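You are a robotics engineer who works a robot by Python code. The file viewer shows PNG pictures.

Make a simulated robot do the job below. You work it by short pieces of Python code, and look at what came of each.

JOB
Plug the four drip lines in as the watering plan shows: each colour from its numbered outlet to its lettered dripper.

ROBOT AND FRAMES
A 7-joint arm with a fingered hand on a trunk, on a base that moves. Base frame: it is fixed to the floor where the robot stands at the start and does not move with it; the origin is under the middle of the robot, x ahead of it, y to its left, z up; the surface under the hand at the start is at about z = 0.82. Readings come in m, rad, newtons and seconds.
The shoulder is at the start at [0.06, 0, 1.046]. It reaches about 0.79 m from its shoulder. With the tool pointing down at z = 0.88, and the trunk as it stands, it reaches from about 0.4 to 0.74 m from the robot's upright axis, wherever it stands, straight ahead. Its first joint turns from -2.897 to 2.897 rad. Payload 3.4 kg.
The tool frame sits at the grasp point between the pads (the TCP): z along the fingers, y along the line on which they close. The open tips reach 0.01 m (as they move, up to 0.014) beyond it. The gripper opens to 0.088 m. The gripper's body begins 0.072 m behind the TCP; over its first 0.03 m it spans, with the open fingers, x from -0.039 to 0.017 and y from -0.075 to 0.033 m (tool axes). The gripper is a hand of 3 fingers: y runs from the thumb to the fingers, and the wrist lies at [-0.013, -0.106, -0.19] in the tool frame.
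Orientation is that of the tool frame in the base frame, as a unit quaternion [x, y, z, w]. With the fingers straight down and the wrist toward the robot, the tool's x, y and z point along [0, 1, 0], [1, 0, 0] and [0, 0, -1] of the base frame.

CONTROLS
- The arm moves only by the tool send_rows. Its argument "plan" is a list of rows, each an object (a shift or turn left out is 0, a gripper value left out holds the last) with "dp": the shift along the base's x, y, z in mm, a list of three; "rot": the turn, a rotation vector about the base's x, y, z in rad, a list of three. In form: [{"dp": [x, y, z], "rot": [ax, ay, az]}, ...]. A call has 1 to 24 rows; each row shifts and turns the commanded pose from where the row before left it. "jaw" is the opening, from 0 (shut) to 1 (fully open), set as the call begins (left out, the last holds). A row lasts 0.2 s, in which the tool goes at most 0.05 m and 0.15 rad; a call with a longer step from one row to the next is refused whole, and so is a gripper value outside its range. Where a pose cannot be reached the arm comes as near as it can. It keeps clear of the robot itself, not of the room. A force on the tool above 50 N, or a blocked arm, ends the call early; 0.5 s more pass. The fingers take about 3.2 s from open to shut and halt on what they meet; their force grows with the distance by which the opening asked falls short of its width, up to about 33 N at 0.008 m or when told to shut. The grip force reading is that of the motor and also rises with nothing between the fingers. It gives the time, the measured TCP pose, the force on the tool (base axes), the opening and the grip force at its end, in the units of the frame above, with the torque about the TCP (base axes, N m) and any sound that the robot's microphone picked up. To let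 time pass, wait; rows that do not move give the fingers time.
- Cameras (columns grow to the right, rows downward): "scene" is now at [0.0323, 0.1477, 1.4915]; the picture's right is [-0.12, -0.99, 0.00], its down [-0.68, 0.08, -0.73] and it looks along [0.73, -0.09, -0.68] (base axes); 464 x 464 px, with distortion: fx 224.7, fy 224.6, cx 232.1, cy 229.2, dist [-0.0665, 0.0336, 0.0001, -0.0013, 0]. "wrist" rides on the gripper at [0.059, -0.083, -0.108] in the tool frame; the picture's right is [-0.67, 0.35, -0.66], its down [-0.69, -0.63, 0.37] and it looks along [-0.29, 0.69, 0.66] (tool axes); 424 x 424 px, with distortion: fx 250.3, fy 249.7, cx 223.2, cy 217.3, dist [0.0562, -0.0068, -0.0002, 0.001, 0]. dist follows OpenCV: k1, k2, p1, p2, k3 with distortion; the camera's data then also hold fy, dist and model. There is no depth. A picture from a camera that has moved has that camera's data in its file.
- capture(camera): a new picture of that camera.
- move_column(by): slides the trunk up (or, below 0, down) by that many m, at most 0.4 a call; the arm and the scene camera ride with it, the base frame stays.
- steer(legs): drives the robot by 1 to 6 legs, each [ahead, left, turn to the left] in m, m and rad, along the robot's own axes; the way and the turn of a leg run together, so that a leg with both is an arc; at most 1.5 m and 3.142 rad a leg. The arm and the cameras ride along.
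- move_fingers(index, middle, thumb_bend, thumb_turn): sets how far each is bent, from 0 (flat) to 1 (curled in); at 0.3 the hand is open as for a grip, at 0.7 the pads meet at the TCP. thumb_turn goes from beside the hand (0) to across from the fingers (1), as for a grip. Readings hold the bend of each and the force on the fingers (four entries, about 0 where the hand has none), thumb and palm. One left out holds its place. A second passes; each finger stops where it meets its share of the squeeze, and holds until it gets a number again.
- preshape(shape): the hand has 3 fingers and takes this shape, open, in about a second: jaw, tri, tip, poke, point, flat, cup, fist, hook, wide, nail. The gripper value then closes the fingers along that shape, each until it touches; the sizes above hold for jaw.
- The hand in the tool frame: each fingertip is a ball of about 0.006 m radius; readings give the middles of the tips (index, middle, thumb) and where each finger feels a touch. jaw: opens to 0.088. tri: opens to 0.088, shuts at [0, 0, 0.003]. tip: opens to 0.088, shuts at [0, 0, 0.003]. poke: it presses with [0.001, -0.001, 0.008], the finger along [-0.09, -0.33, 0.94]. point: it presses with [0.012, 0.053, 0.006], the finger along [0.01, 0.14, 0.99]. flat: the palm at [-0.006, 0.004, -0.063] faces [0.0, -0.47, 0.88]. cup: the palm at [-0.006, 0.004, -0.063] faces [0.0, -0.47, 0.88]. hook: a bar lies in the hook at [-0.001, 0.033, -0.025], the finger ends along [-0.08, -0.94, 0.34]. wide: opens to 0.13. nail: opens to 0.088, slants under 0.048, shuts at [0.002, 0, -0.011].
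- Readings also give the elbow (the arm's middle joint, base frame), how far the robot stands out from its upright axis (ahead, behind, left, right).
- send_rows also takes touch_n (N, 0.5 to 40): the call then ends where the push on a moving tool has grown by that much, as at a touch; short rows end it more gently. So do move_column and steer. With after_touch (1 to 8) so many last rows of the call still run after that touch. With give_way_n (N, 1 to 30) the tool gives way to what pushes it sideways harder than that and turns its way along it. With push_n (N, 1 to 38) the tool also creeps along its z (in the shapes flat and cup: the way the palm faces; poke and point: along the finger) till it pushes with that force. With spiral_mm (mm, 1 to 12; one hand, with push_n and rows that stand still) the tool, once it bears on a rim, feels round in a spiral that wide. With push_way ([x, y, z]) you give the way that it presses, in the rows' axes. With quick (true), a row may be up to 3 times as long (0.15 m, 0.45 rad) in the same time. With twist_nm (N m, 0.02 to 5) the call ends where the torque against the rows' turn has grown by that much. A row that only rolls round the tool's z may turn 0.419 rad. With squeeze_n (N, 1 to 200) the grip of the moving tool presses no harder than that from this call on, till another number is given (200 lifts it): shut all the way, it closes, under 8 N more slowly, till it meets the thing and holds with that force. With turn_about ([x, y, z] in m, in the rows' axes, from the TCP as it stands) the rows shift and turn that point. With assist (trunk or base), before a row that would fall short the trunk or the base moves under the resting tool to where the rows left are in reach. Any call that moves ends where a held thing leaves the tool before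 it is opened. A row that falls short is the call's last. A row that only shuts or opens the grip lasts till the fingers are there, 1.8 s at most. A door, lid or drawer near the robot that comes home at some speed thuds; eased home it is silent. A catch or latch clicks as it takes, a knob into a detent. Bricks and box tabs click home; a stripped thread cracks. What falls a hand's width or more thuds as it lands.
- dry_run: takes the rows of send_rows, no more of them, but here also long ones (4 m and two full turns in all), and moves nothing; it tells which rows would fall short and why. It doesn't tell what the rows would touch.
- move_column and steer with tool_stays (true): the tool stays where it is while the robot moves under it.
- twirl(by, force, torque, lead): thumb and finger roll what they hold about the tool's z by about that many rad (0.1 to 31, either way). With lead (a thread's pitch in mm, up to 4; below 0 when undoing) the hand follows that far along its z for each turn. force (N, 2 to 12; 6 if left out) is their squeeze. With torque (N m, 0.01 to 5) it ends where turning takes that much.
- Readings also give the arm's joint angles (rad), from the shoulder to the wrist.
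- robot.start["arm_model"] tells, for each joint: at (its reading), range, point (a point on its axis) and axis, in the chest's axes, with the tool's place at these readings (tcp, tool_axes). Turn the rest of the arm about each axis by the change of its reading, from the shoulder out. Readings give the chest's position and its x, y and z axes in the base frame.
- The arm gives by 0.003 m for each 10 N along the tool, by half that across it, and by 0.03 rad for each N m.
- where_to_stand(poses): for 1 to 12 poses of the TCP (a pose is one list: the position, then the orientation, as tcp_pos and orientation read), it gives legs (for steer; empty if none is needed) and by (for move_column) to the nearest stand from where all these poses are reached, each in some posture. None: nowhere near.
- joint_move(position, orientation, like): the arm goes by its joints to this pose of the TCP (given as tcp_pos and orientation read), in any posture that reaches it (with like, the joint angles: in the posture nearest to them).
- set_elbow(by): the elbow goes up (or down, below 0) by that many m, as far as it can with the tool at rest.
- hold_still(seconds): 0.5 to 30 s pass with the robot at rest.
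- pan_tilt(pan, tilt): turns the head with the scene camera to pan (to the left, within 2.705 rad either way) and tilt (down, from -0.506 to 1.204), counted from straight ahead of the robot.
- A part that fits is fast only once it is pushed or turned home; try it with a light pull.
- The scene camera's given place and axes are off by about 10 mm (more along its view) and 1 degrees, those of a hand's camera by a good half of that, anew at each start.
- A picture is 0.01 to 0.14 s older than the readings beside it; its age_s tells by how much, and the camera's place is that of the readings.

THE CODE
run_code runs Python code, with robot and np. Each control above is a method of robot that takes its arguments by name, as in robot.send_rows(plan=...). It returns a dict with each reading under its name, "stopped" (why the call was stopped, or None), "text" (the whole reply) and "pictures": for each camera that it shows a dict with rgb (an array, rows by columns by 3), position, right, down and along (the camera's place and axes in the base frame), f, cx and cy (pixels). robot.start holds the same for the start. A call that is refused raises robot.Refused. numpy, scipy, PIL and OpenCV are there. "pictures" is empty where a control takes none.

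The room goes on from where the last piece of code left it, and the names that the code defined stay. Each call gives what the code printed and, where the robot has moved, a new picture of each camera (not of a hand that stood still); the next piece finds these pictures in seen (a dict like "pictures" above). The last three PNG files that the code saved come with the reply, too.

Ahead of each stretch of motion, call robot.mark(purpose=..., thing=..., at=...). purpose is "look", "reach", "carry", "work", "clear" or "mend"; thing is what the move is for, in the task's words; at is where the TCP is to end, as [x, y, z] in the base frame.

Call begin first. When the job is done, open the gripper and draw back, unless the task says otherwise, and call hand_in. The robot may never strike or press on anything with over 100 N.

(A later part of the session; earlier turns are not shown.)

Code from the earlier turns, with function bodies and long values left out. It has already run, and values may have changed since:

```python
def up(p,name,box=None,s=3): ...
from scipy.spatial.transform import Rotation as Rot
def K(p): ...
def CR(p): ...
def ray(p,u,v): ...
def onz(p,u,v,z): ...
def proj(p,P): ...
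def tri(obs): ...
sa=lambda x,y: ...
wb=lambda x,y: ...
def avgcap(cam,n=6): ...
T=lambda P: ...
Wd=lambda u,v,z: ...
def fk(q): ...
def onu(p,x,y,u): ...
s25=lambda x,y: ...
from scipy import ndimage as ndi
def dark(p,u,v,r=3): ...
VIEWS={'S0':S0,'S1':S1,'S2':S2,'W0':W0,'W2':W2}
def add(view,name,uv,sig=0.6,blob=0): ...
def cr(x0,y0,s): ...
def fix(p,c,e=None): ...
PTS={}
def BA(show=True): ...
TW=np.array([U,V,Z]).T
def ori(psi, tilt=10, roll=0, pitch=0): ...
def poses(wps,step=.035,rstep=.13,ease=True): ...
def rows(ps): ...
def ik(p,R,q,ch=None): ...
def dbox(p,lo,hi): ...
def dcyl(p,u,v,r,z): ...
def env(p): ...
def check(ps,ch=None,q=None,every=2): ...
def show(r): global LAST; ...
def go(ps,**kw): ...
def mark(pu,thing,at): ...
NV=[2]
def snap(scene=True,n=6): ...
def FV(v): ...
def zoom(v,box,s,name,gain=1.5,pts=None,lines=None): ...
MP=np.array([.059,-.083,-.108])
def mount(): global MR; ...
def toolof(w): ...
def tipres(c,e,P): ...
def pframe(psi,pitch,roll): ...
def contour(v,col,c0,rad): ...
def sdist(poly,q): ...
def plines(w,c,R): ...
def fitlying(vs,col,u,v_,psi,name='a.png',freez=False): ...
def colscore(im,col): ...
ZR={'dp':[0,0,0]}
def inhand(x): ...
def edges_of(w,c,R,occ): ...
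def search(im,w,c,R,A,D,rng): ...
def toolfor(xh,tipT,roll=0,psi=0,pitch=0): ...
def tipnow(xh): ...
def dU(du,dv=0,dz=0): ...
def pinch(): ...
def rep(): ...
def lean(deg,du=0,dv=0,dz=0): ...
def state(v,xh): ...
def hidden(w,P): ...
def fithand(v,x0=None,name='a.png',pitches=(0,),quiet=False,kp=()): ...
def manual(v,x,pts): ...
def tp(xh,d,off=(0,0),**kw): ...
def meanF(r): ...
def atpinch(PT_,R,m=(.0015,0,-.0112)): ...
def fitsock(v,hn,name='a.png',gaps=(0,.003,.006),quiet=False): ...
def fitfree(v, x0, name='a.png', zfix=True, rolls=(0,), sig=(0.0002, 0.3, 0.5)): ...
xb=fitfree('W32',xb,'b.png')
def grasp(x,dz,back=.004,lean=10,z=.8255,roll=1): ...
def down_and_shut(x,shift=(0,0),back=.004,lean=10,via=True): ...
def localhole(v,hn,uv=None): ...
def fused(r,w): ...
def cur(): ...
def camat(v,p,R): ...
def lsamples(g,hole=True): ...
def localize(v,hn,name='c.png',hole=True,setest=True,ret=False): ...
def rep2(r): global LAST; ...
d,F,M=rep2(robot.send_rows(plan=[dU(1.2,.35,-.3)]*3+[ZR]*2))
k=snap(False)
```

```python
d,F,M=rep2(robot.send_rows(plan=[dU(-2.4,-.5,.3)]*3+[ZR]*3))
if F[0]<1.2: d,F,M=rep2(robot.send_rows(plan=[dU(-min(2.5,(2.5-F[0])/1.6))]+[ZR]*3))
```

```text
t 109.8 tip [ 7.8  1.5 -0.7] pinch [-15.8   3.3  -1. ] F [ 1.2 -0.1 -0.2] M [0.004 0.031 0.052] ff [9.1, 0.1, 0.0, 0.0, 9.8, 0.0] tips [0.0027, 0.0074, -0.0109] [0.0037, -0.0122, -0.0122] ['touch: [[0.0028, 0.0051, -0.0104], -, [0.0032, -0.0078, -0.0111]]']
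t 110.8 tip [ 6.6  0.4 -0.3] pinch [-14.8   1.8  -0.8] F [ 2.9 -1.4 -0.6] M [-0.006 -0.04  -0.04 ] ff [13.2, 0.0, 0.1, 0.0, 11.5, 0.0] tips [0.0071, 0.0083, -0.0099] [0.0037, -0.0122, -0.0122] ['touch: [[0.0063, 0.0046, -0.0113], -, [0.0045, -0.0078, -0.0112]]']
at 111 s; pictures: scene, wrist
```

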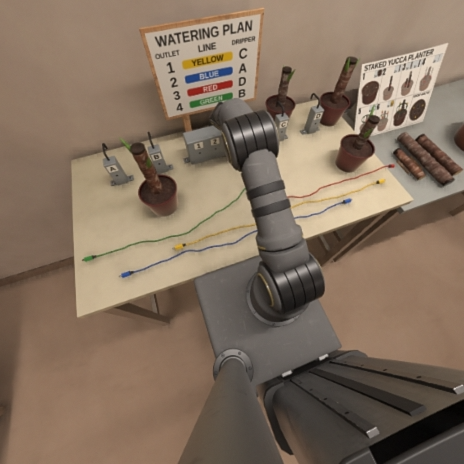

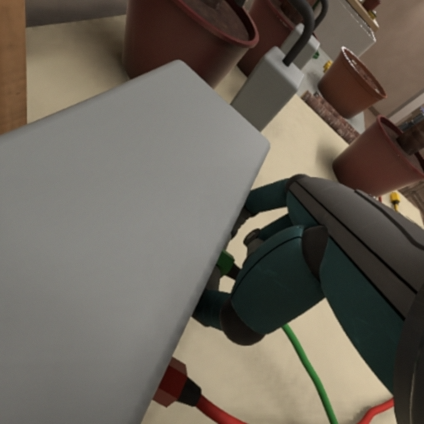

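```python
def release(thing,hn,d=(-.035,0,.03)):
    p,R=cur();mark('clear',thing,tuple(T(p)+d))
    r=show(robot.send_rows(plan=[dU(.8)],jaw=.28))
    assert r['gripper_width']>.019
    up_=-T(R[:,2]);go(poses([(tuple(T(p)+up_*.018+[-.004,0,0]),R),(tuple(T(p)+d),R)],step=.02))
    k=snap();localize('W%d'%k,hn,None,hole=False);setpose('W%d'%k);return fitsock('W%d'%k,hn,'c.png',gaps=(0,.002))
def setpose(v):
    p,R=cur();q=VIEWS[v];q['position']=p+R@MP;q['right'],q['down'],q['along']=(R@MR).T
xs=release('green drip line, plug in outlet 4','h4')
s=FV('S%d'%NV[0]);zoom('S%d'%NV[0],(60,130,340,300),4.5,'a.png',1.2)
xy=[.557,.326,.826,90];print(proj(s,Wd(*xy[:3])))
wp=[((.70,.08,.925),ori(28,10)),((.585,.22,.915),ori(68,10)),grasp(xy,.045,back=.014)]
ps=poses(wp);check(ps);print(robot.dry_run(plan=rows(ps))['text'])
```

```text
t 112.3 stop None | T [ 0.8521 -0.0157  0.8567] x [ 0.986  -0.0136  0.166 ] z [ 0.1661  0.0044 -0.9861] F [-0.2 -0.6  0.5] w 0.0245 g 0.1 [0.1, 0.0, 0.0, 0.0, 0.1, 0.1]
  q [-0.038, 0.864, -0.159, 1.318, -0.677, 0.901, 2.0] chest [0.2566 0.1198 1.0463] elbow [0.5355 0.1254 1.189 ] tips [[0.0019, 0.0195, -0.01], [-0.0069, -0.0034, -0.0398], [0.0019, -0.0194, -0.0117]]
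  > joints allow a turn about the tool's z of: [0.698, -3.142]
t 113.6 stop None | T [ 0.8175 -0.0182  0.8865] x [ 0.9857 -0.0134  0.1679] z [ 0.1679  0.0023 -0.9858] F [-0.6 -0.4 -0.4] w 0.0245 g 0.1 [0.0, 0.1, 0.1, 0.0, 0.0, 0.0]
  q [-0.042, 0.675, -0.154, 1.536, -0.724, 0.878, 2.03] chest [0.2559 0.1206 1.0454] elbow [0.5082 0.1242 1.2285] tips [[0.0013, 0.0192, -0.01], [-0.0069, -0.0034, -0.0398], [0.0019, -0.0194, -0.0117]]
  > joints allow a turn about the tool's z of: [1.222, -3.491]
view 45
W45 h4 corr mm [-0.3  0.8 -0.5] rot [-0.0001  0.0001 -0.0001] rms px 0.39 sd [0.15 0.46 0.58]
W45 h4 gap,dv,dz mm [ 0.2 -0.   0.3] yaw pitch roll [ 0.2  2.1 40.7] score 1470
[[178.018  246.3863]]
0 [ 0.806 -0.01   0.891] [-0.06  0.61 -0.16  1.63 -0.76  0.84  2.03] err 0.000 clr 0.054 ('fing', 'man')
2 [0.756 0.028 0.913] [-0.14  0.34 -0.16  1.97 -0.88  0.72  2.04] err 0.000 clr 0.102 ('fing', 'man')
4 [0.708 0.072 0.925] [-0.21  0.1  -0.13  2.24 -0.99  0.64  2.04] err 0.000 clr 0.122 ('cam', 'cane0')
6 [0.662 0.118 0.924] [-0.28 -0.1  -0.07  2.47 -1.08  0.57  2.03] err 0.000 clr 0.111 ('cam', 'cane0')
7 [0.639 0.142 0.923] [-0.32 -0.19 -0.04  2.57 -1.09  0.54  2.  ] err 0.002 clr 0.122 ('cam', 'cane0')
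8 [0.618 0.167 0.921] [-0.37 -0.28  0.    2.57 -1.08  0.52  1.96] err 0.046 clr 0.138 ('cam', 'cane0')
9 [0.6   0.193 0.918] [-0.43 -0.36  0.03  2.57 -1.04  0.5   1.9 ] err 0.080 clr 0.124 ('fing', 'pot0')
10 [0.586 0.218 0.915] [-0.49 -0.4   0.06  2.57 -1.01  0.48  1.86] err 0.100 clr 0.111 ('fing', 'pot0')
11 [0.574 0.247 0.906] [-0.53 -0.37  0.12  2.57 -1.04  0.42  1.89] err 0.107 clr 0.097 ('fing', 'pot0')
12 [0.565 0.273 0.889] [-0.5  -0.28  0.23  2.57 -1.22  0.35  2.06] err 0.105 clr 0.086 ('fing', 'pot0')
13 [0.559 0.299 0.869] [-0.45 -0.14  0.34  2.57 -1.58  0.32  2.4 ] err 0.089 clr 0.081 ('fing', 'pot0')
14 [0.557 0.312 0.859] [-0.45 -0.05  0.36  2.57 -1.78  0.33  2.57] err 0.075 clr 0.079 ('fing', 'pot0')
would fall short: row 9, 10, 11, 12, 13, 14 (row 9: joint 4 at its end (1 is at the shoulder); short by 0.032 m and 0.122 rad; the last pose is in reach with the trunk moved by -0.15 m; with assist the robot looks for a place from which the rows are in reach)
fingertips at the last pose, as now bent (base frame): [[0.531, 0.383, 0.87], [0.511, 0.367, 0.898], [0.493, 0.379, 0.871]]
at 114 s; pictures: scene, wrist, c.png, a.png
```

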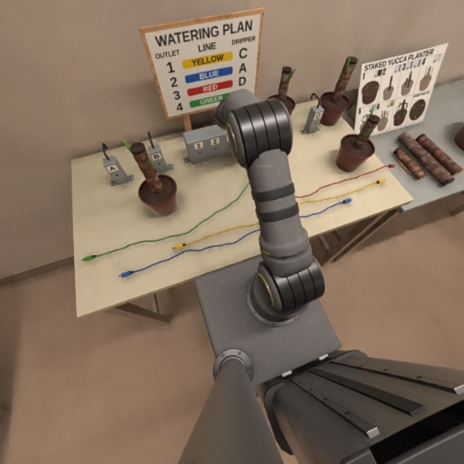

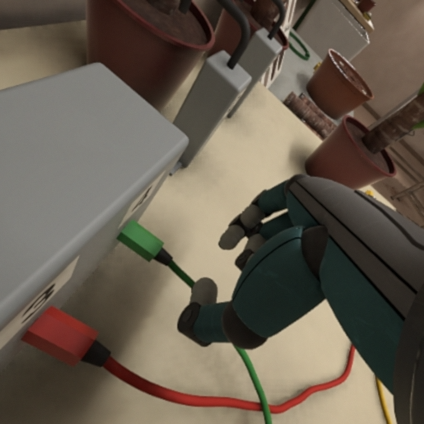

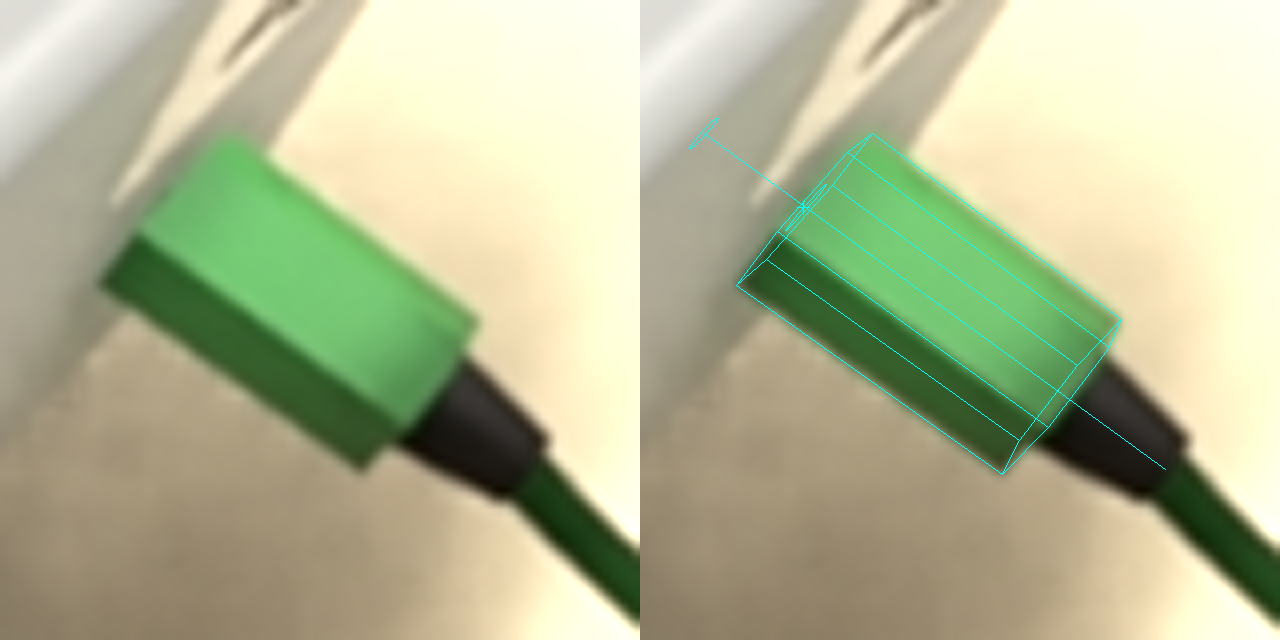

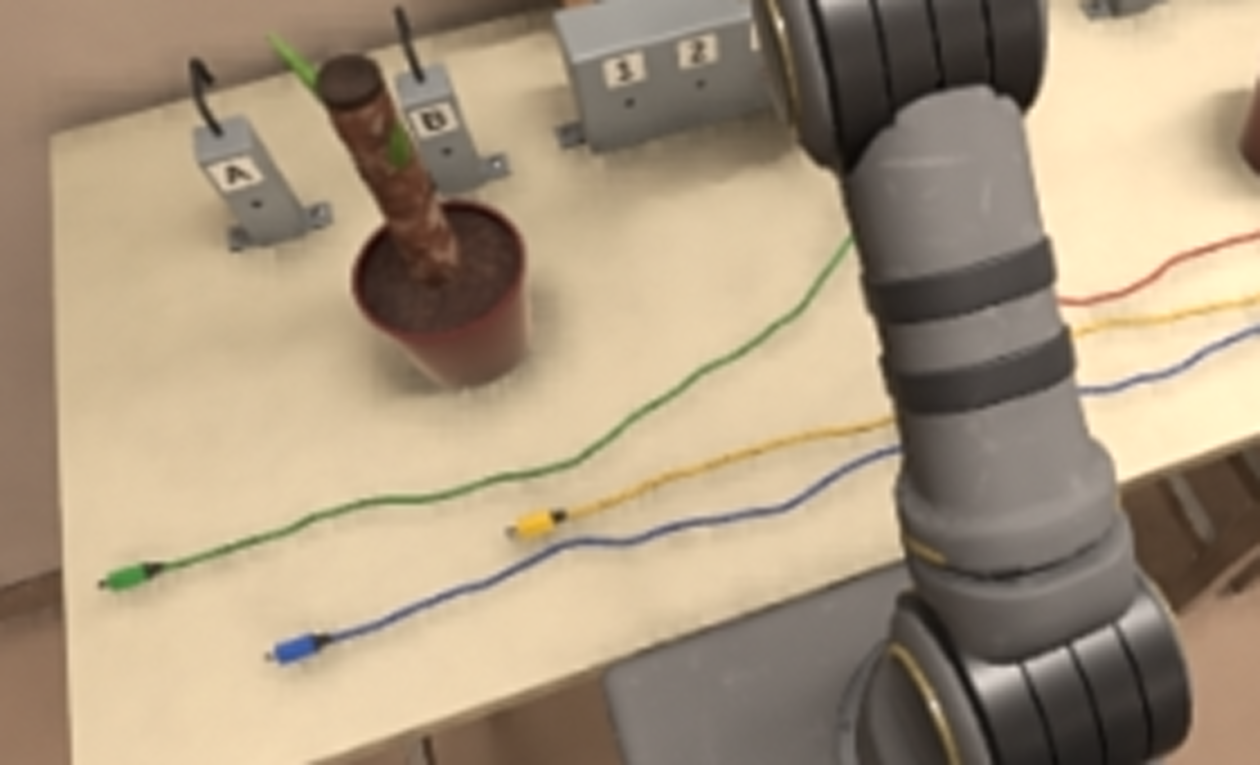

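```python
def stand(u,v,z=1.046,hd=0): return (Wd(u,v,z),TW@Rot.from_euler('Z',hd,degrees=True).as_matrix())
ch=stand(.252,.04)
wp=[((.72,.11,.925),ori(22,10)),((.595,.26,.905),ori(62,10)),grasp(xy,.035,back=.012)]
ps=poses(wp);q=check(ps,ch)
xh0=np.array([.006,-.0015,-.0115,3,-9.5,-10])
def P_(t): return (Wd(*t[0]),t[1])
print('-- pick, 1, blueR, 2, greenL, B')
q=check([P_(grasp(xy,0))],ch,q)
q=check([P_(((.62,.22,.9),ori(45,10))),P_(toolfor(xh0,T(PTS['h1'])+[-.055,0,0])),P_(toolfor(xh0,T(PTS['h1'])+[.014,0,0]))],ch,q,1)
q=check([P_(((.7,-.1,.9),ori(-45,10))),P_(grasp(xb,0))],ch,q,1)
q=check([P_(((.7,-.1,.9),ori(-45,10))),P_(toolfor(xh0,T(PTS['h2'])+[.014,0,0]))],ch,q,1)
q=check([P_(((.62,.25,.92),ori(45,10))),P_(((.62,.45,.92),ori(75,10))),P_(grasp([.615,.6,0,90],0))],ch,q,1)
q=check([P_(((.62,.45,.92),ori(75,10))),P_(((.62,.25,.92),ori(45,10))),P_(((.74,.18,.9),ori(10,10,20))),P_(toolfor(xh0,T(PTS['B'])+[-.04,-.06,0],40)),P_(toolfor(xh0,T(PTS['B'])+[-.02,0,0],55)),P_(toolfor(xh0,T(PTS['B'])+[.014,0,0],55))],ch,q,1)
```

```text
0 [ 0.809 -0.006  0.892] [-0.22  0.64 -0.11  1.57 -0.73  0.98  2.16] err 0.000 clr 0.051 ('fing', 'man')
2 [0.771 0.045 0.913] [-0.32  0.45 -0.08  1.8  -0.79  0.95  2.19] err 0.000 clr 0.089 ('fing', 'man')
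4 [0.73  0.097 0.924] [-0.42  0.3  -0.03  1.98 -0.85  0.93  2.23] err 0.000 clr 0.095 ('cam', 'cane0')
6 [0.688 0.149 0.924] [-0.52  0.19  0.04  2.14 -0.91  0.89  2.26] err 0.000 clr 0.061 ('cam', 'cane0')
8 [0.645 0.2   0.918] [-0.61  0.11  0.13  2.26 -0.96  0.84  2.29] err 0.000 clr 0.084 ('cam', 'cane0')
10 [0.604 0.249 0.908] [-0.7   0.09  0.21  2.33 -1.02  0.78  2.31] err 0.000 clr 0.080 ('fing', 'pot0')
12 [0.578 0.283 0.891] [-0.75  0.11  0.25  2.38 -1.16  0.66  2.32] err 0.000 clr 0.074 ('fing', 'pot0')
14 [0.56  0.309 0.858] [-0.78  0.2   0.25  2.42 -1.47  0.52  2.46] err 0.000 clr 0.078 ('fing', 'pot0')
15 [0.557 0.314 0.849] [-0.78  0.23  0.24  2.42 -1.59  0.49  2.52] err 0.000 clr 0.079 ('fing', 'pot0')
-- pick, 1, blueR, 2, greenL, B
0 [0.557 0.322 0.814] [-0.81  0.39  0.22  2.38 -1.79  0.53  2.75] err 0.000 clr 0.078 ('fing', 'pot0')
0 [0.62 0.22 0.9 ] [-0.68  0.15  0.16  2.29 -0.98  0.86  2.41] err 0.000 clr 0.092 ('fing', 'pot0')
1 [0.792 0.161 0.856] [-0.47  0.87  0.01  1.3  -0.66  1.28  2.45] err 0.000 clr -0.002 ('wr', 'cane0')
2 [0.861 0.161 0.856] [-0.42  1.19  0.01  0.72 -0.65  1.46  2.25] err 0.000 clr -0.000 ('fing', 'man')
0 [ 0.7 -0.1  0.9] [-0.07  0.56 -0.18  1.68 -0.52  1.27  2.56] err 0.000 clr 0.110 ('cam', 'man')
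1 [ 0.528 -0.258  0.814] [ 0.34  0.72 -0.39  1.81 -0.29  1.08  2.7 ] err 0.000 clr 0.018 ('cam', 'pot1')
0 [ 0.7 -0.1  0.9] [-0.08  0.56 -0.2   1.68 -0.51  1.27  2.56] err 0.000 clr 0.110 ('cam', 'man')
1 [0.861 0.101 0.856] [-0.31  1.05  0.01  0.97 -0.69  1.31  2.25] err 0.000 clr -0.000 ('fing', 'man')
0 [0.62 0.25 0.92] [-0.7   0.17  0.22  2.18 -0.91  0.95  2.36] err 0.000 clr 0.076 ('fing', 'pot0')
1 [0.62 0.45 0.92] [-0.84  0.57  0.35  1.63 -1.04  0.96  2.06] err 0.000 clr 0.071 ('fing', 'pot0')
2 [0.615 0.596 0.814] [-1.03  1.23  0.39  0.83 -1.13  0.96  1.78] err 0.000 clr 0.182 ('palm', 'pot0')
0 [0.62 0.45 0.92] [-0.82  0.57  0.37  1.63 -1.05  0.97  2.07] err 0.000 clr 0.071 ('fing', 'pot0')
1 [0.62 0.25 0.92] [-0.64  0.17  0.27  2.18 -0.92  0.96  2.37] err 0.000 clr 0.076 ('fing', 'pot0')
2 [0.74 0.18 0.9 ] [-0.33  0.44  0.11  1.77 -0.47  0.93  2.19] err 0.000 clr 0.066 ('wr', 'cane0')
3 [0.807 0.259 0.858] [-0.25  0.8   0.19  1.33 -0.17  0.91  2.19] err 0.000 clr 0.031 ('palm', 'pot0')
4 [0.827 0.322 0.86 ] [-0.19  0.94  0.33  1.18 -0.02  0.84  2.1 ] err 0.000 clr 0.007 ('palm', 'pot0')
5 [0.861 0.322 0.86 ] [-0.21  1.09  0.32  0.89 -0.03  0.98  2.08] err 0.000 clr 0.003 ('fing', 'B')
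at 114 s; pictures: none, as the robot has not moved
```

```python
mark('reach','yellow drip line, left plug',grasp(xy,0)[0])
r=show(robot.steer(legs=[[-.003,-.08,0]],tool_stays=True));print(r['robot x, y, heading'],r['stands out'])
ps=poses(wp);q=check(ps,every=5);dr=robot.dry_run(plan=rows(ps))['text'];print(dr)
if dr.startswith('every'):
    go(ps);k=snap();setpose('W%d'%k)
    zoom('W%d'%k,(0,100,324,424),3.5,'b.png',1.3)
    xy=fitlying(['W%d'%k],'yellow',xy[0],xy[1],xy[3],None);xy=fitfree('W%d'%k,xy)
```

```text
t 115.9 stop None | T [ 0.8171 -0.0181  0.887 ] x [ 0.986  -0.0134  0.1659] z [ 0.166   0.0024 -0.9861] F [0.5 0.1 0.3] w 0.0245 g 0.2 [0.0, 0.0, 0.0, 0.1, 0.0, 0.1]
  q [-0.194, 0.688, -0.127, 1.51, -0.702, 0.998, 2.147] chest [0.2524 0.0396 1.045 ] elbow [0.5017 0.0732 1.2263] tips [[0.0013, 0.0192, -0.01], [-0.0069, -0.0034, -0.0398], [0.0019, -0.0194, -0.0117]]
[0.2429, 0.0722, 0.131] [0.62, 0.272, 0.264, 0.27]
0 [ 0.809 -0.006  0.892] [-0.22  0.64 -0.12  1.57 -0.72  0.99  2.15] err 0.000 clr 0.051 ('fing', 'man')
5 [0.71  0.123 0.925] [-0.48  0.24 -0.    2.06 -0.87  0.91  2.24] err 0.000 clr 0.071 ('cam', 'cane0')
10 [0.604 0.249 0.908] [-0.71  0.08  0.2   2.33 -1.02  0.78  2.3 ] err 0.000 clr 0.080 ('fing', 'pot0')
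15 [0.557 0.314 0.849] [-0.79  0.23  0.23  2.42 -1.58  0.49  2.52] err 0.000 clr 0.079 ('fing', 'pot0')
every row is in reach
fingertips at the last pose, as now bent (base frame): [[0.531, 0.384, 0.859], [0.511, 0.368, 0.888], [0.493, 0.38, 0.861]]
t 119.9 stop None | T [0.5567 0.3155 0.8485] x [0.0052 0.9848 0.1735] z [-0.0198  0.1735 -0.9846] F [-0.2 -0.4 -0.4] w 0.0245 g 0.1 [0.0, 0.0, 0.1, 0.0, 0.1, 0.0]
  q [-0.792, 0.222, 0.23, 2.424, -1.573, 0.485, 2.515] chest [0.253  0.0403 1.0446] elbow [0.3685 0.1126 1.2901] tips [[0.0013, 0.0192, -0.01], [-0.0069, -0.0034, -0.0398], [0.0019, -0.0194, -0.0117]]
  > joints allow a turn about the tool's z of: [3.142, -0.175]
view 46
['W46'] [ 0.5603  0.3252  0.8261 90.3171] inl 0.9
W46 [ 0.5604  0.325   0.826  90.2902 -0.076   0.2224] score 1126
at 120 s; pictures: scene, wrist, b.png, a.png
```

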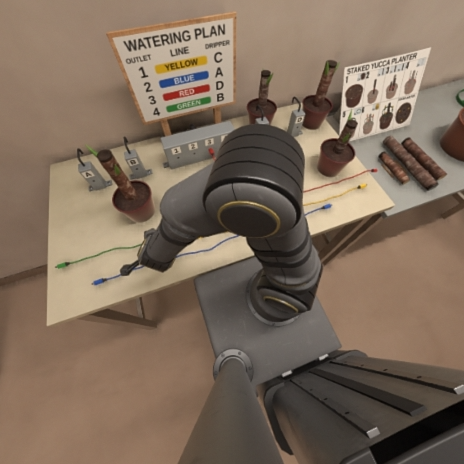

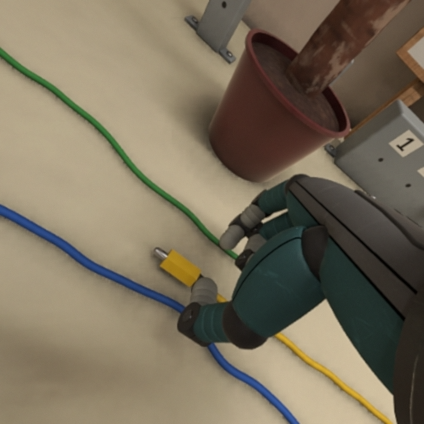

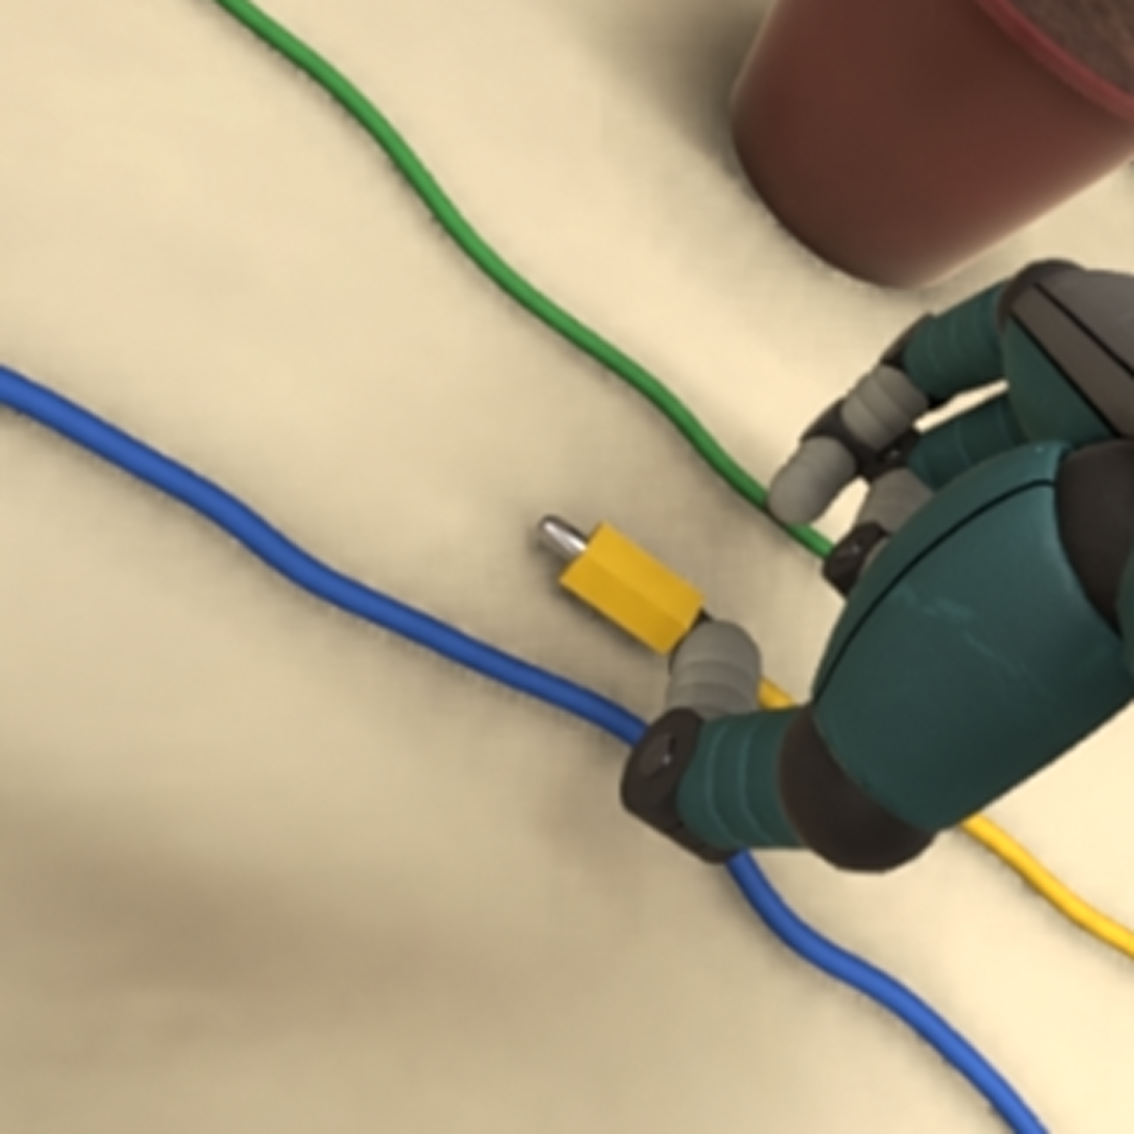

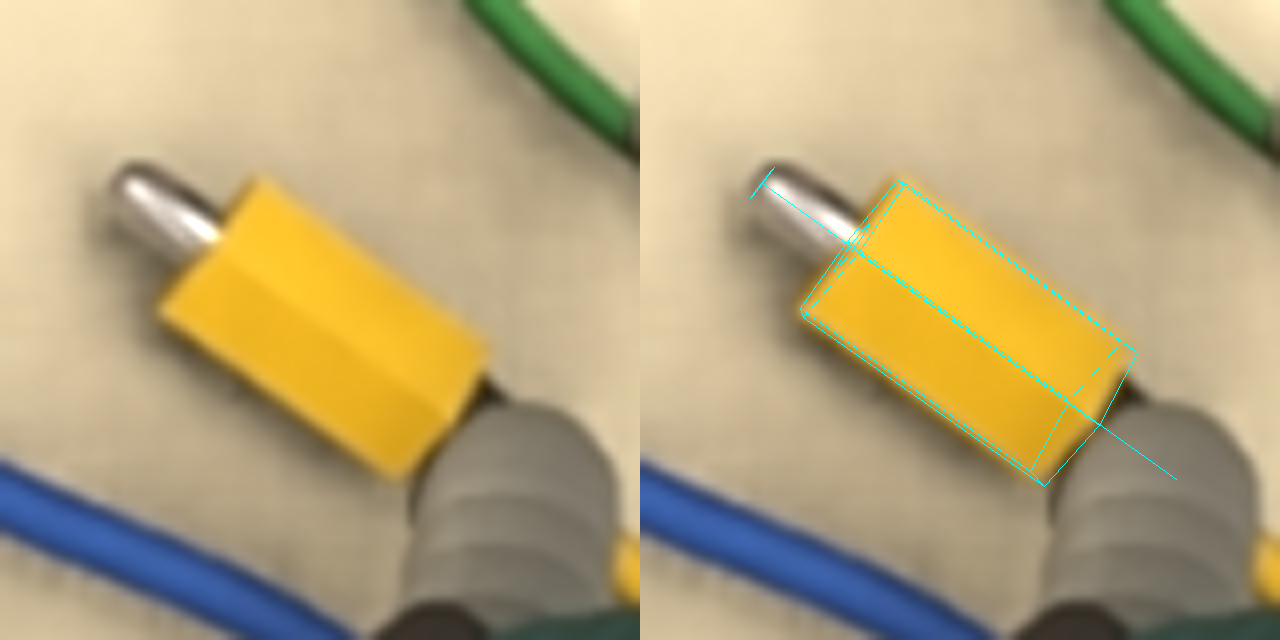

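```python
w=FV('W46');Rp=pframe(xy[3],0,0);z9=cr(0,100,3.5)
for n,a in [('blue',(500,665)),('blue',(570,695)),('blue',(635,733)),('blue',(742,865)),('green',(720,460)),('green',(810,540))]:
    print(n,Rp.T@(onz(w,*z9(*a),.8217)-Wd(*xy[:3])))
sh=lambda du,dpsi=0:xy+[du,0,0,dpsi,0,0]
ps=poses([grasp(sh(.001),.014),grasp(sh(.004),.0065),grasp(sh(.011,-2),.0045),grasp(sh(.017,-4),.002)],step=.007)
go(ps);k=snap(False);setpose('W%d'%k);zoom('W%d'%k,(100,170,300,370),5,'b.png',1.3)
xy2=fitlying(['W%d'%k],'yellow',xy[0]+.012,xy[1],xy[3]-4,None);xy2=fitfree('W%d'%k,xy2,sig=(.0005,2,5))
```

```text
blue [ 0.0122  0.024  -0.0043]
blue [-0.0009  0.0215 -0.0043]
blue [-0.0147  0.0206 -0.0043]
blue [-0.0435  0.029  -0.0043]
green [-0.0024 -0.0411 -0.0043]
green [-0.0301 -0.0385 -0.0043]
t 122.8 stop None | T [0.5749 0.3209 0.8172] x [0.0662 0.9823 0.1752] z [-0.0029  0.1758 -0.9844] F [0.3 0.8 1.5] w 0.0241 g 0.0 [0.0, 0.0, 0.0, 0.0, 0.1, 0.1]
  q [-0.792, 0.394, 0.206, 2.337, -1.712, 0.531, 2.686] chest [0.2531 0.0404 1.0446] elbow [0.3983 0.142  1.2744] tips [[0.0014, 0.018, -0.0103], [-0.0069, -0.0034, -0.0398], [0.0019, -0.0194, -0.0117]]
  > joints allow a turn about the tool's z of: [2.967, -0.524]
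view 47
['W47'] [ 0.5714  0.3237  0.8261 84.401 ] inl 0.55
W47 [ 0.5714  0.3233  0.8259 80.6506 -6.787   0.6041] score 1022
at 123 s; pictures: scene, wrist, b.png, a.png
```

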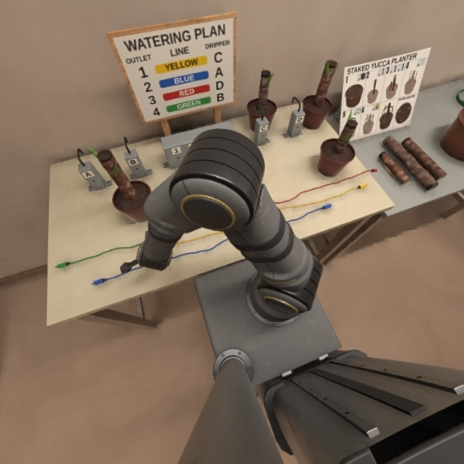

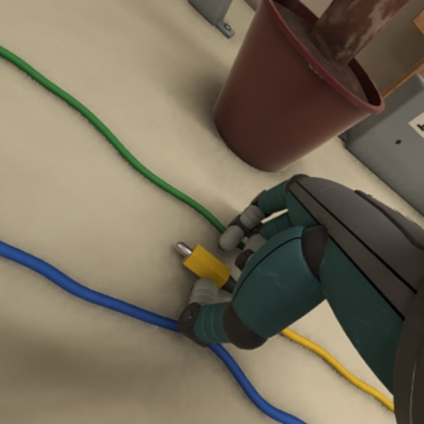

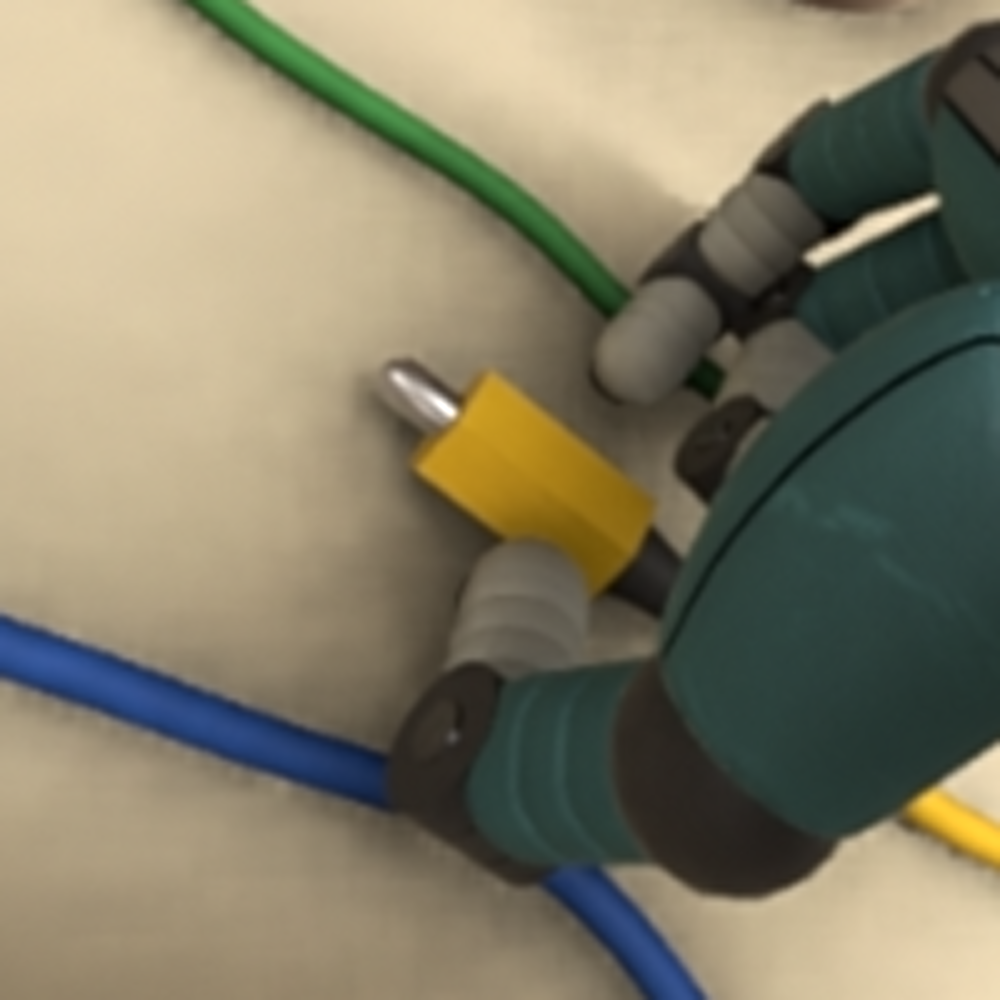

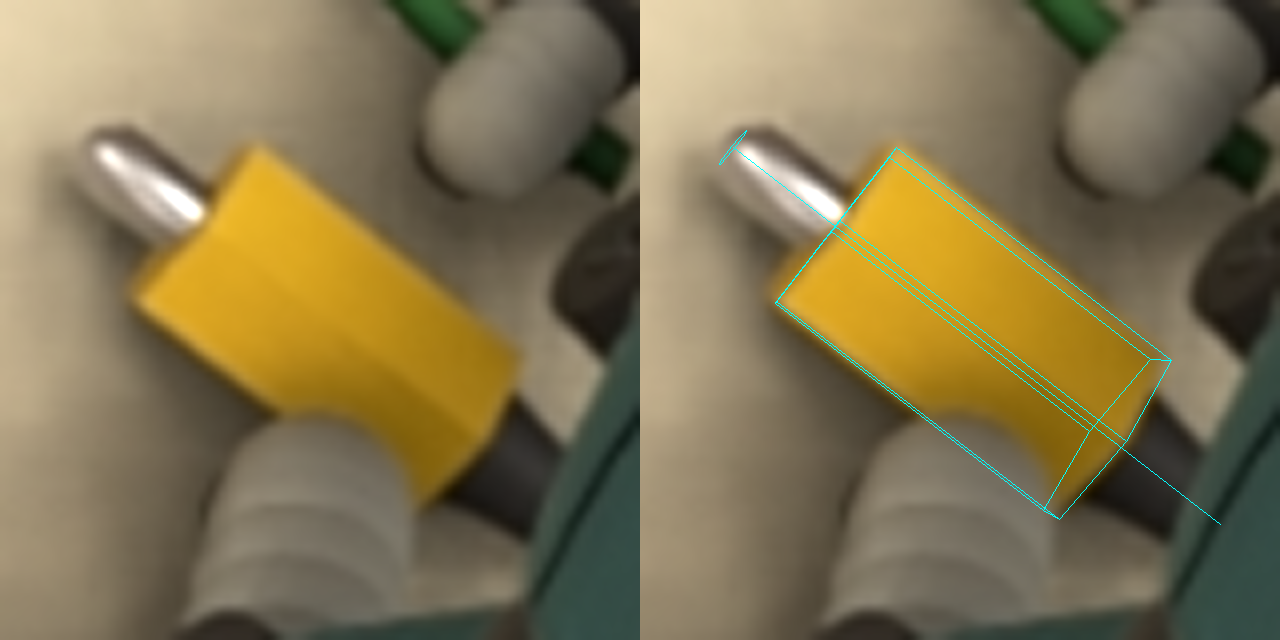

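```python
def down_and_shut(x,shift=(0,0),back=.004,lean=10,via=True,jaw=None):
    x=np.array(x,float);x[:2]+=shift
    t=grasp(x,.0012,back,lean);t0=grasp(x,.012,back,lean)
    go(poses([t0,t] if via else [t],step=.012),**({'jaw':jaw} if jaw else {}))
    for i in range(3):
        r=robot.send_rows(plan=[ZR]*3,push_n=3)
        if r['finger forces'][0]+r['finger forces'][4]>1.0:break
    show(r);z=T(cur()[0]+pinch())[2];print('pinch z',z)
    if z<.8272:
        r=show(robot.send_rows(plan=[ZR]*2,push_n=3,jaw=0,squeeze_n=5));print(T(cur()[0]+pinch()))
    k=snap(False);setpose('W%d'%k);return k
k=down_and_shut([.5712,.3238,.826,85.5],via=False,jaw=.235);xh=fithand('W%d'%k,pitches=(-10,))
```

```text
t 123.6 stop None | T [0.5689 0.3215 0.8161] x [0.0745 0.982  0.1737] z [-0.0009  0.1743 -0.9847] F [0.7 0.1 2.1] w 0.0209 g 0.1 [0.0, 0.0, 0.0, 0.0, 0.0, 0.1]
  q [-0.803, 0.393, 0.215, 2.346, -1.696, 0.55, 2.698] chest [0.2531 0.0402 1.0446] elbow [0.3994 0.1382 1.2707] tips [[0.002, 0.0172, -0.0105], [-0.0069, -0.0034, -0.0398], [0.0029, -0.017, -0.0111]]
  > joints allow a turn about the tool's z of: [2.967, -0.524]
t 125.9 stop None | T [0.569  0.3207 0.8163] x [0.0744 0.9817 0.1751] z [ 0.0006  0.1755 -0.9845] F [ 1.3 -0.2  2.9] w 0.0208 g 0.1 [0.1, 0.0, 0.0, 0.0, 0.0, 0.1]
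  q [-0.803, 0.394, 0.215, 2.346, -1.703, 0.55, 2.704] chest [0.2531 0.0403 1.0446] elbow [0.4    0.1404 1.2719] tips [[0.0024, 0.0161, -0.0096], [-0.0069, -0.0034, -0.0398], [0.0018, -0.0173, -0.0112]]
  > mean force: [1.32, 0.88, 3.73]
  > joints allow a turn about the tool's z of: [2.967, -0.524]
pinch z 0.8265262827860262
t 127.4 stop None | T [0.5687 0.3208 0.8162] x [0.0747 0.9822 0.1724] z [-0.0024  0.173  -0.9849] F [ 0.1 -0.7  2.3] w 0.0112 g 5.7 [2.9, 0.0, 0.0, 0.0, 3.0, 0.0]
  q [-0.803, 0.394, 0.215, 2.344, -1.7, 0.548, 2.7] chest [0.2531 0.0402 1.0446] elbow [0.4    0.1404 1.2719] tips [[0.0026, 0.0101, -0.0117], [-0.007, -0.0027, -0.0457], [0.0021, -0.0123, -0.012]]
  > mean force: [1.11, -0.47, 2.51]
  > touch: [[0.0022, 0.0058, -0.0115], -, [0.0019, -0.0087, -0.01]]
  > joints allow a turn about the tool's z of: [2.967, -0.524]
[0.5694 0.3199 0.8279]
view 48
W48 inhand [  0.0059  -0.0009  -0.0093  -4.3305 -17.1639  47.5029] sd [0.0003 0.0005 0.0006 0.9755 1.0757 0.7577] score 977 mid [ 0.0023 -0.0009 -0.0118] yaw0 1.3
at 127 s; pictures: scene, wrist, a.png
```

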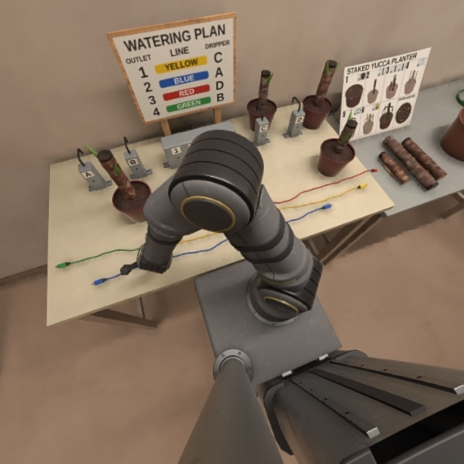

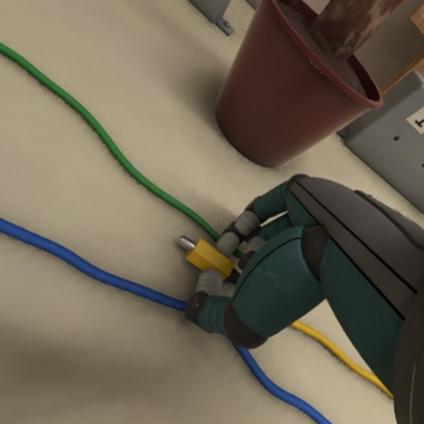

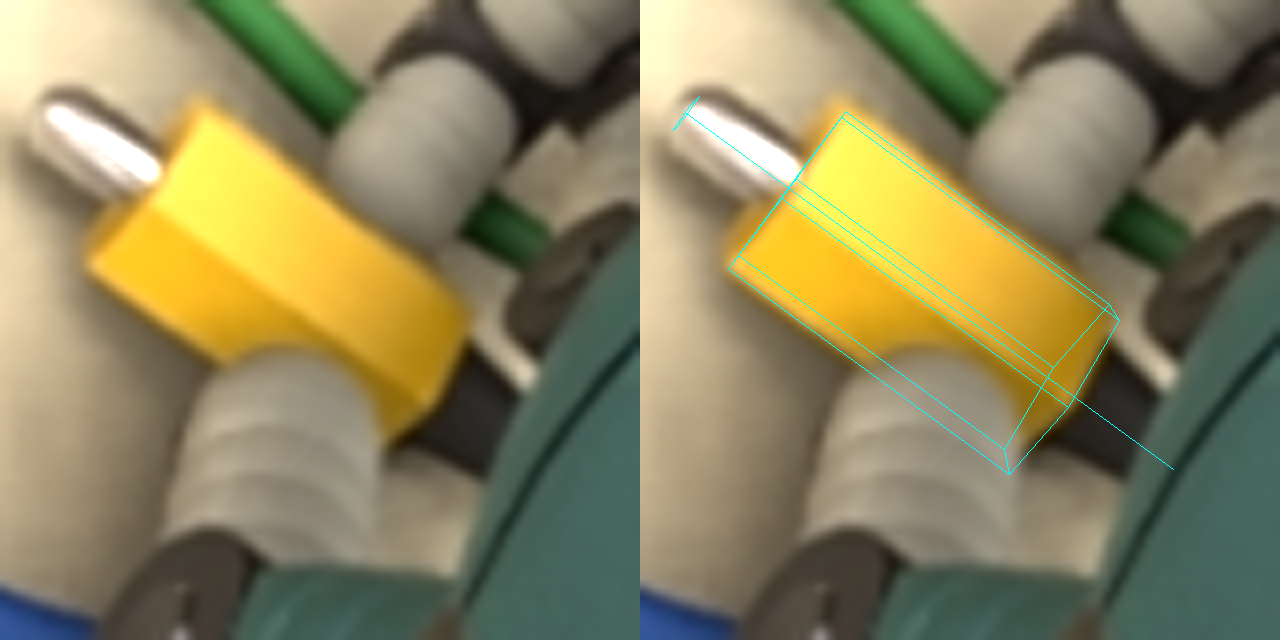

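```python
def cable(v,col,z=.8217,box=(0,0,424,424)):
    im=VIEWS[v]['rgbf'];R,G,B=np.moveaxis(im,2,0)
    m={'green':(G>1.25*R)&(G>1.45*B),'blue':(B>1.5*R)&(B>1.25*G),'red':(R>2.3*G)&(R>50),'yellow':(R>2.2*B)&(G>1.7*B)}[col]
    dt=ndi.distance_transform_edt(m);m=(dt>=ndi.maximum_filter(dt,3))&(dt>1.5);ys,xs=np.nonzero(m);w=FV(v)
    return np.array([T(onz(w,x,y,z)) for x,y in zip(xs,ys)])
def near(v,col,rng=.045):
    p,R=toolof(VIEWS[v]);t=np.array(VIEWS[v]['r']['fingertips']);c=T(p+R@(t[0]+t[2])/2);X=T(R[:,0])*[1,1,0];X/=np.linalg.norm(X);Y=np.cross(X,[0,0,1])
    C=cable(v,col)-c;a,b=C@X,C@Y
    print(v,col,[(int(x*1000),round(float(np.median(b[abs(a-x)<.004]))*1000,1)) for x in np.arange(-.08,.05,.01) if (abs(a-x)<.004).sum()>0])
for v in['W47','W48']:
    near(v,'green');near(v,'blue')
zoom('W48',(140,190,300,370),6,'a.png',1.5);
```

```text
W47 green [(-10, 27.6), (9, 29.1), (19, 30.2), (29, 30.2), (39, 28.8)]
W47 blue [(-70, -44.4), (-60, -45.2), (-50, -44.7), (-40, -41.6), (-30, -38.3), (-20, -36.0), (9, -39.7), (19, -42.5), (29, -44.5), (39, -47.0)]
W48 green [(-10, 20.4), (9, 20.6), (19, 22.0), (29, 22.1), (39, 21.2)]
W48 blue [(-80, -34.1), (-70, -34.8), (-60, -35.8), (-50, -34.7), (-40, -31.2), (9, -29.7), (19, -32.5), (29, -34.7), (39, -37.2)]
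at 127 s; pictures: a.png
```

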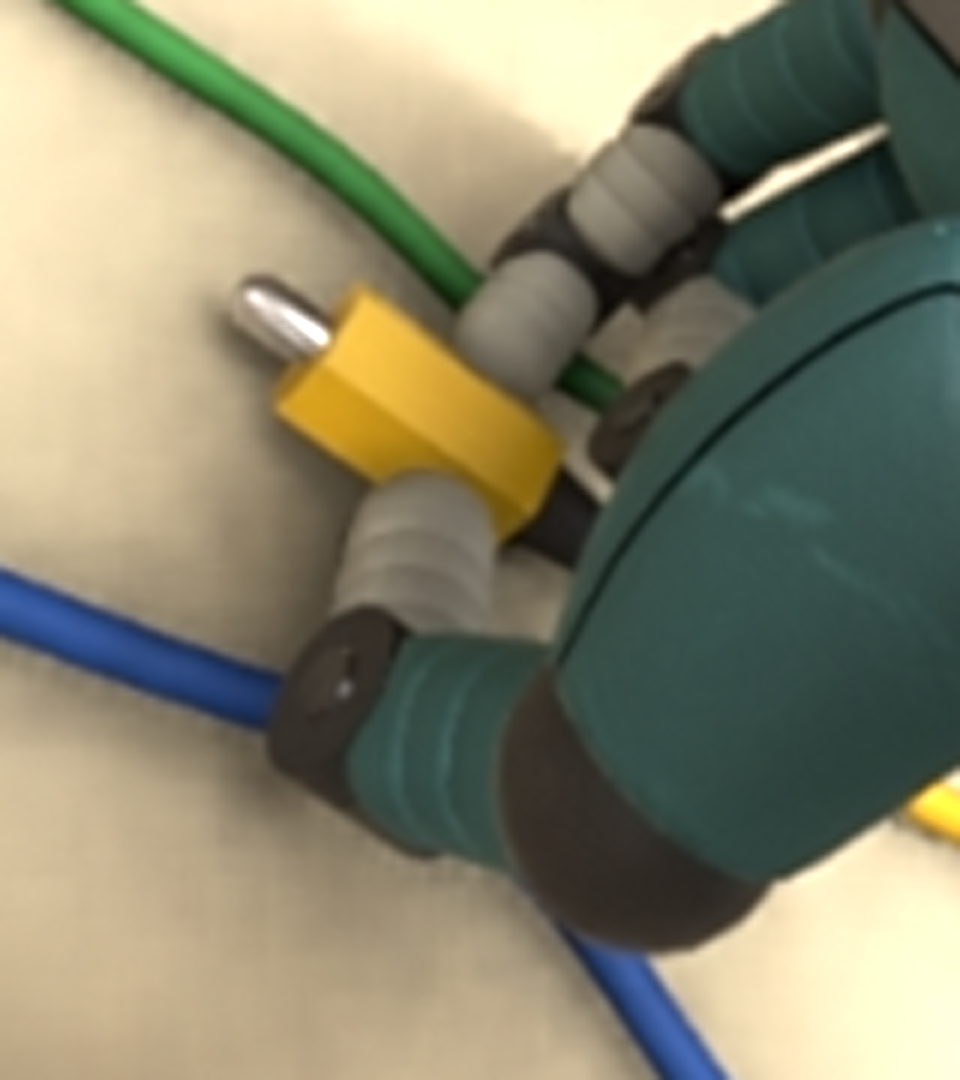

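```python
mark('mend','yellow drip line, left plug',grasp([.5712,.3238,.826,85.5],0)[0])
show(robot.send_rows(plan=[ZR],jaw=.48))
k=snap(False);v='W%d'%k;setpose(v);near(v,'green');near(v,'blue');zoom(v,(100,170,300,370),5,'b.png',1.3)
xy2=fitlying([v],'yellow',.571,.324,85,'a.png')
```

```text
t 128.9 stop None | T [0.5685 0.3209 0.8163] x [0.0732 0.9821 0.1736] z [-0.001   0.1742 -0.9847] F [ 0.3 -0.4  2.2] w 0.0453 g 5.1 [1.0, 0.1, 0.0, 0.0, 1.5, 0.0]
  q [-0.803, 0.394, 0.215, 2.344, -1.696, 0.546, 2.697] chest [0.253  0.0402 1.0446] elbow [0.4003 0.1388 1.2737] tips [[0.0003, 0.0273, -0.0112], [-0.0072, -0.0023, -0.0401], [0.0002, -0.0297, -0.0108]]
  > mean force: [0.67, 0.0, 2.88]
  > touch: [[-0.0041, 0.0243, -0.005], -, [-0.0015, -0.0257, -0.004]]
  > joints allow a turn about the tool's z of: [2.967, -0.524]
view 49
W49 green [(9, 41.7), (19, 42.7), (29, 41.9), (39, 39.9)]
W49 blue [(-70, -43.6), (-60, -47.3), (-50, -46.6), (-40, -43.8), (-30, -39.7), (9, -41.3), (19, -42.9), (29, -44.6), (39, -46.5)]
['W49'] [ 0.5707  0.3245  0.8261 85.6374] inl 0.83
at 129 s; pictures: scene, wrist, b.png, a.png
```

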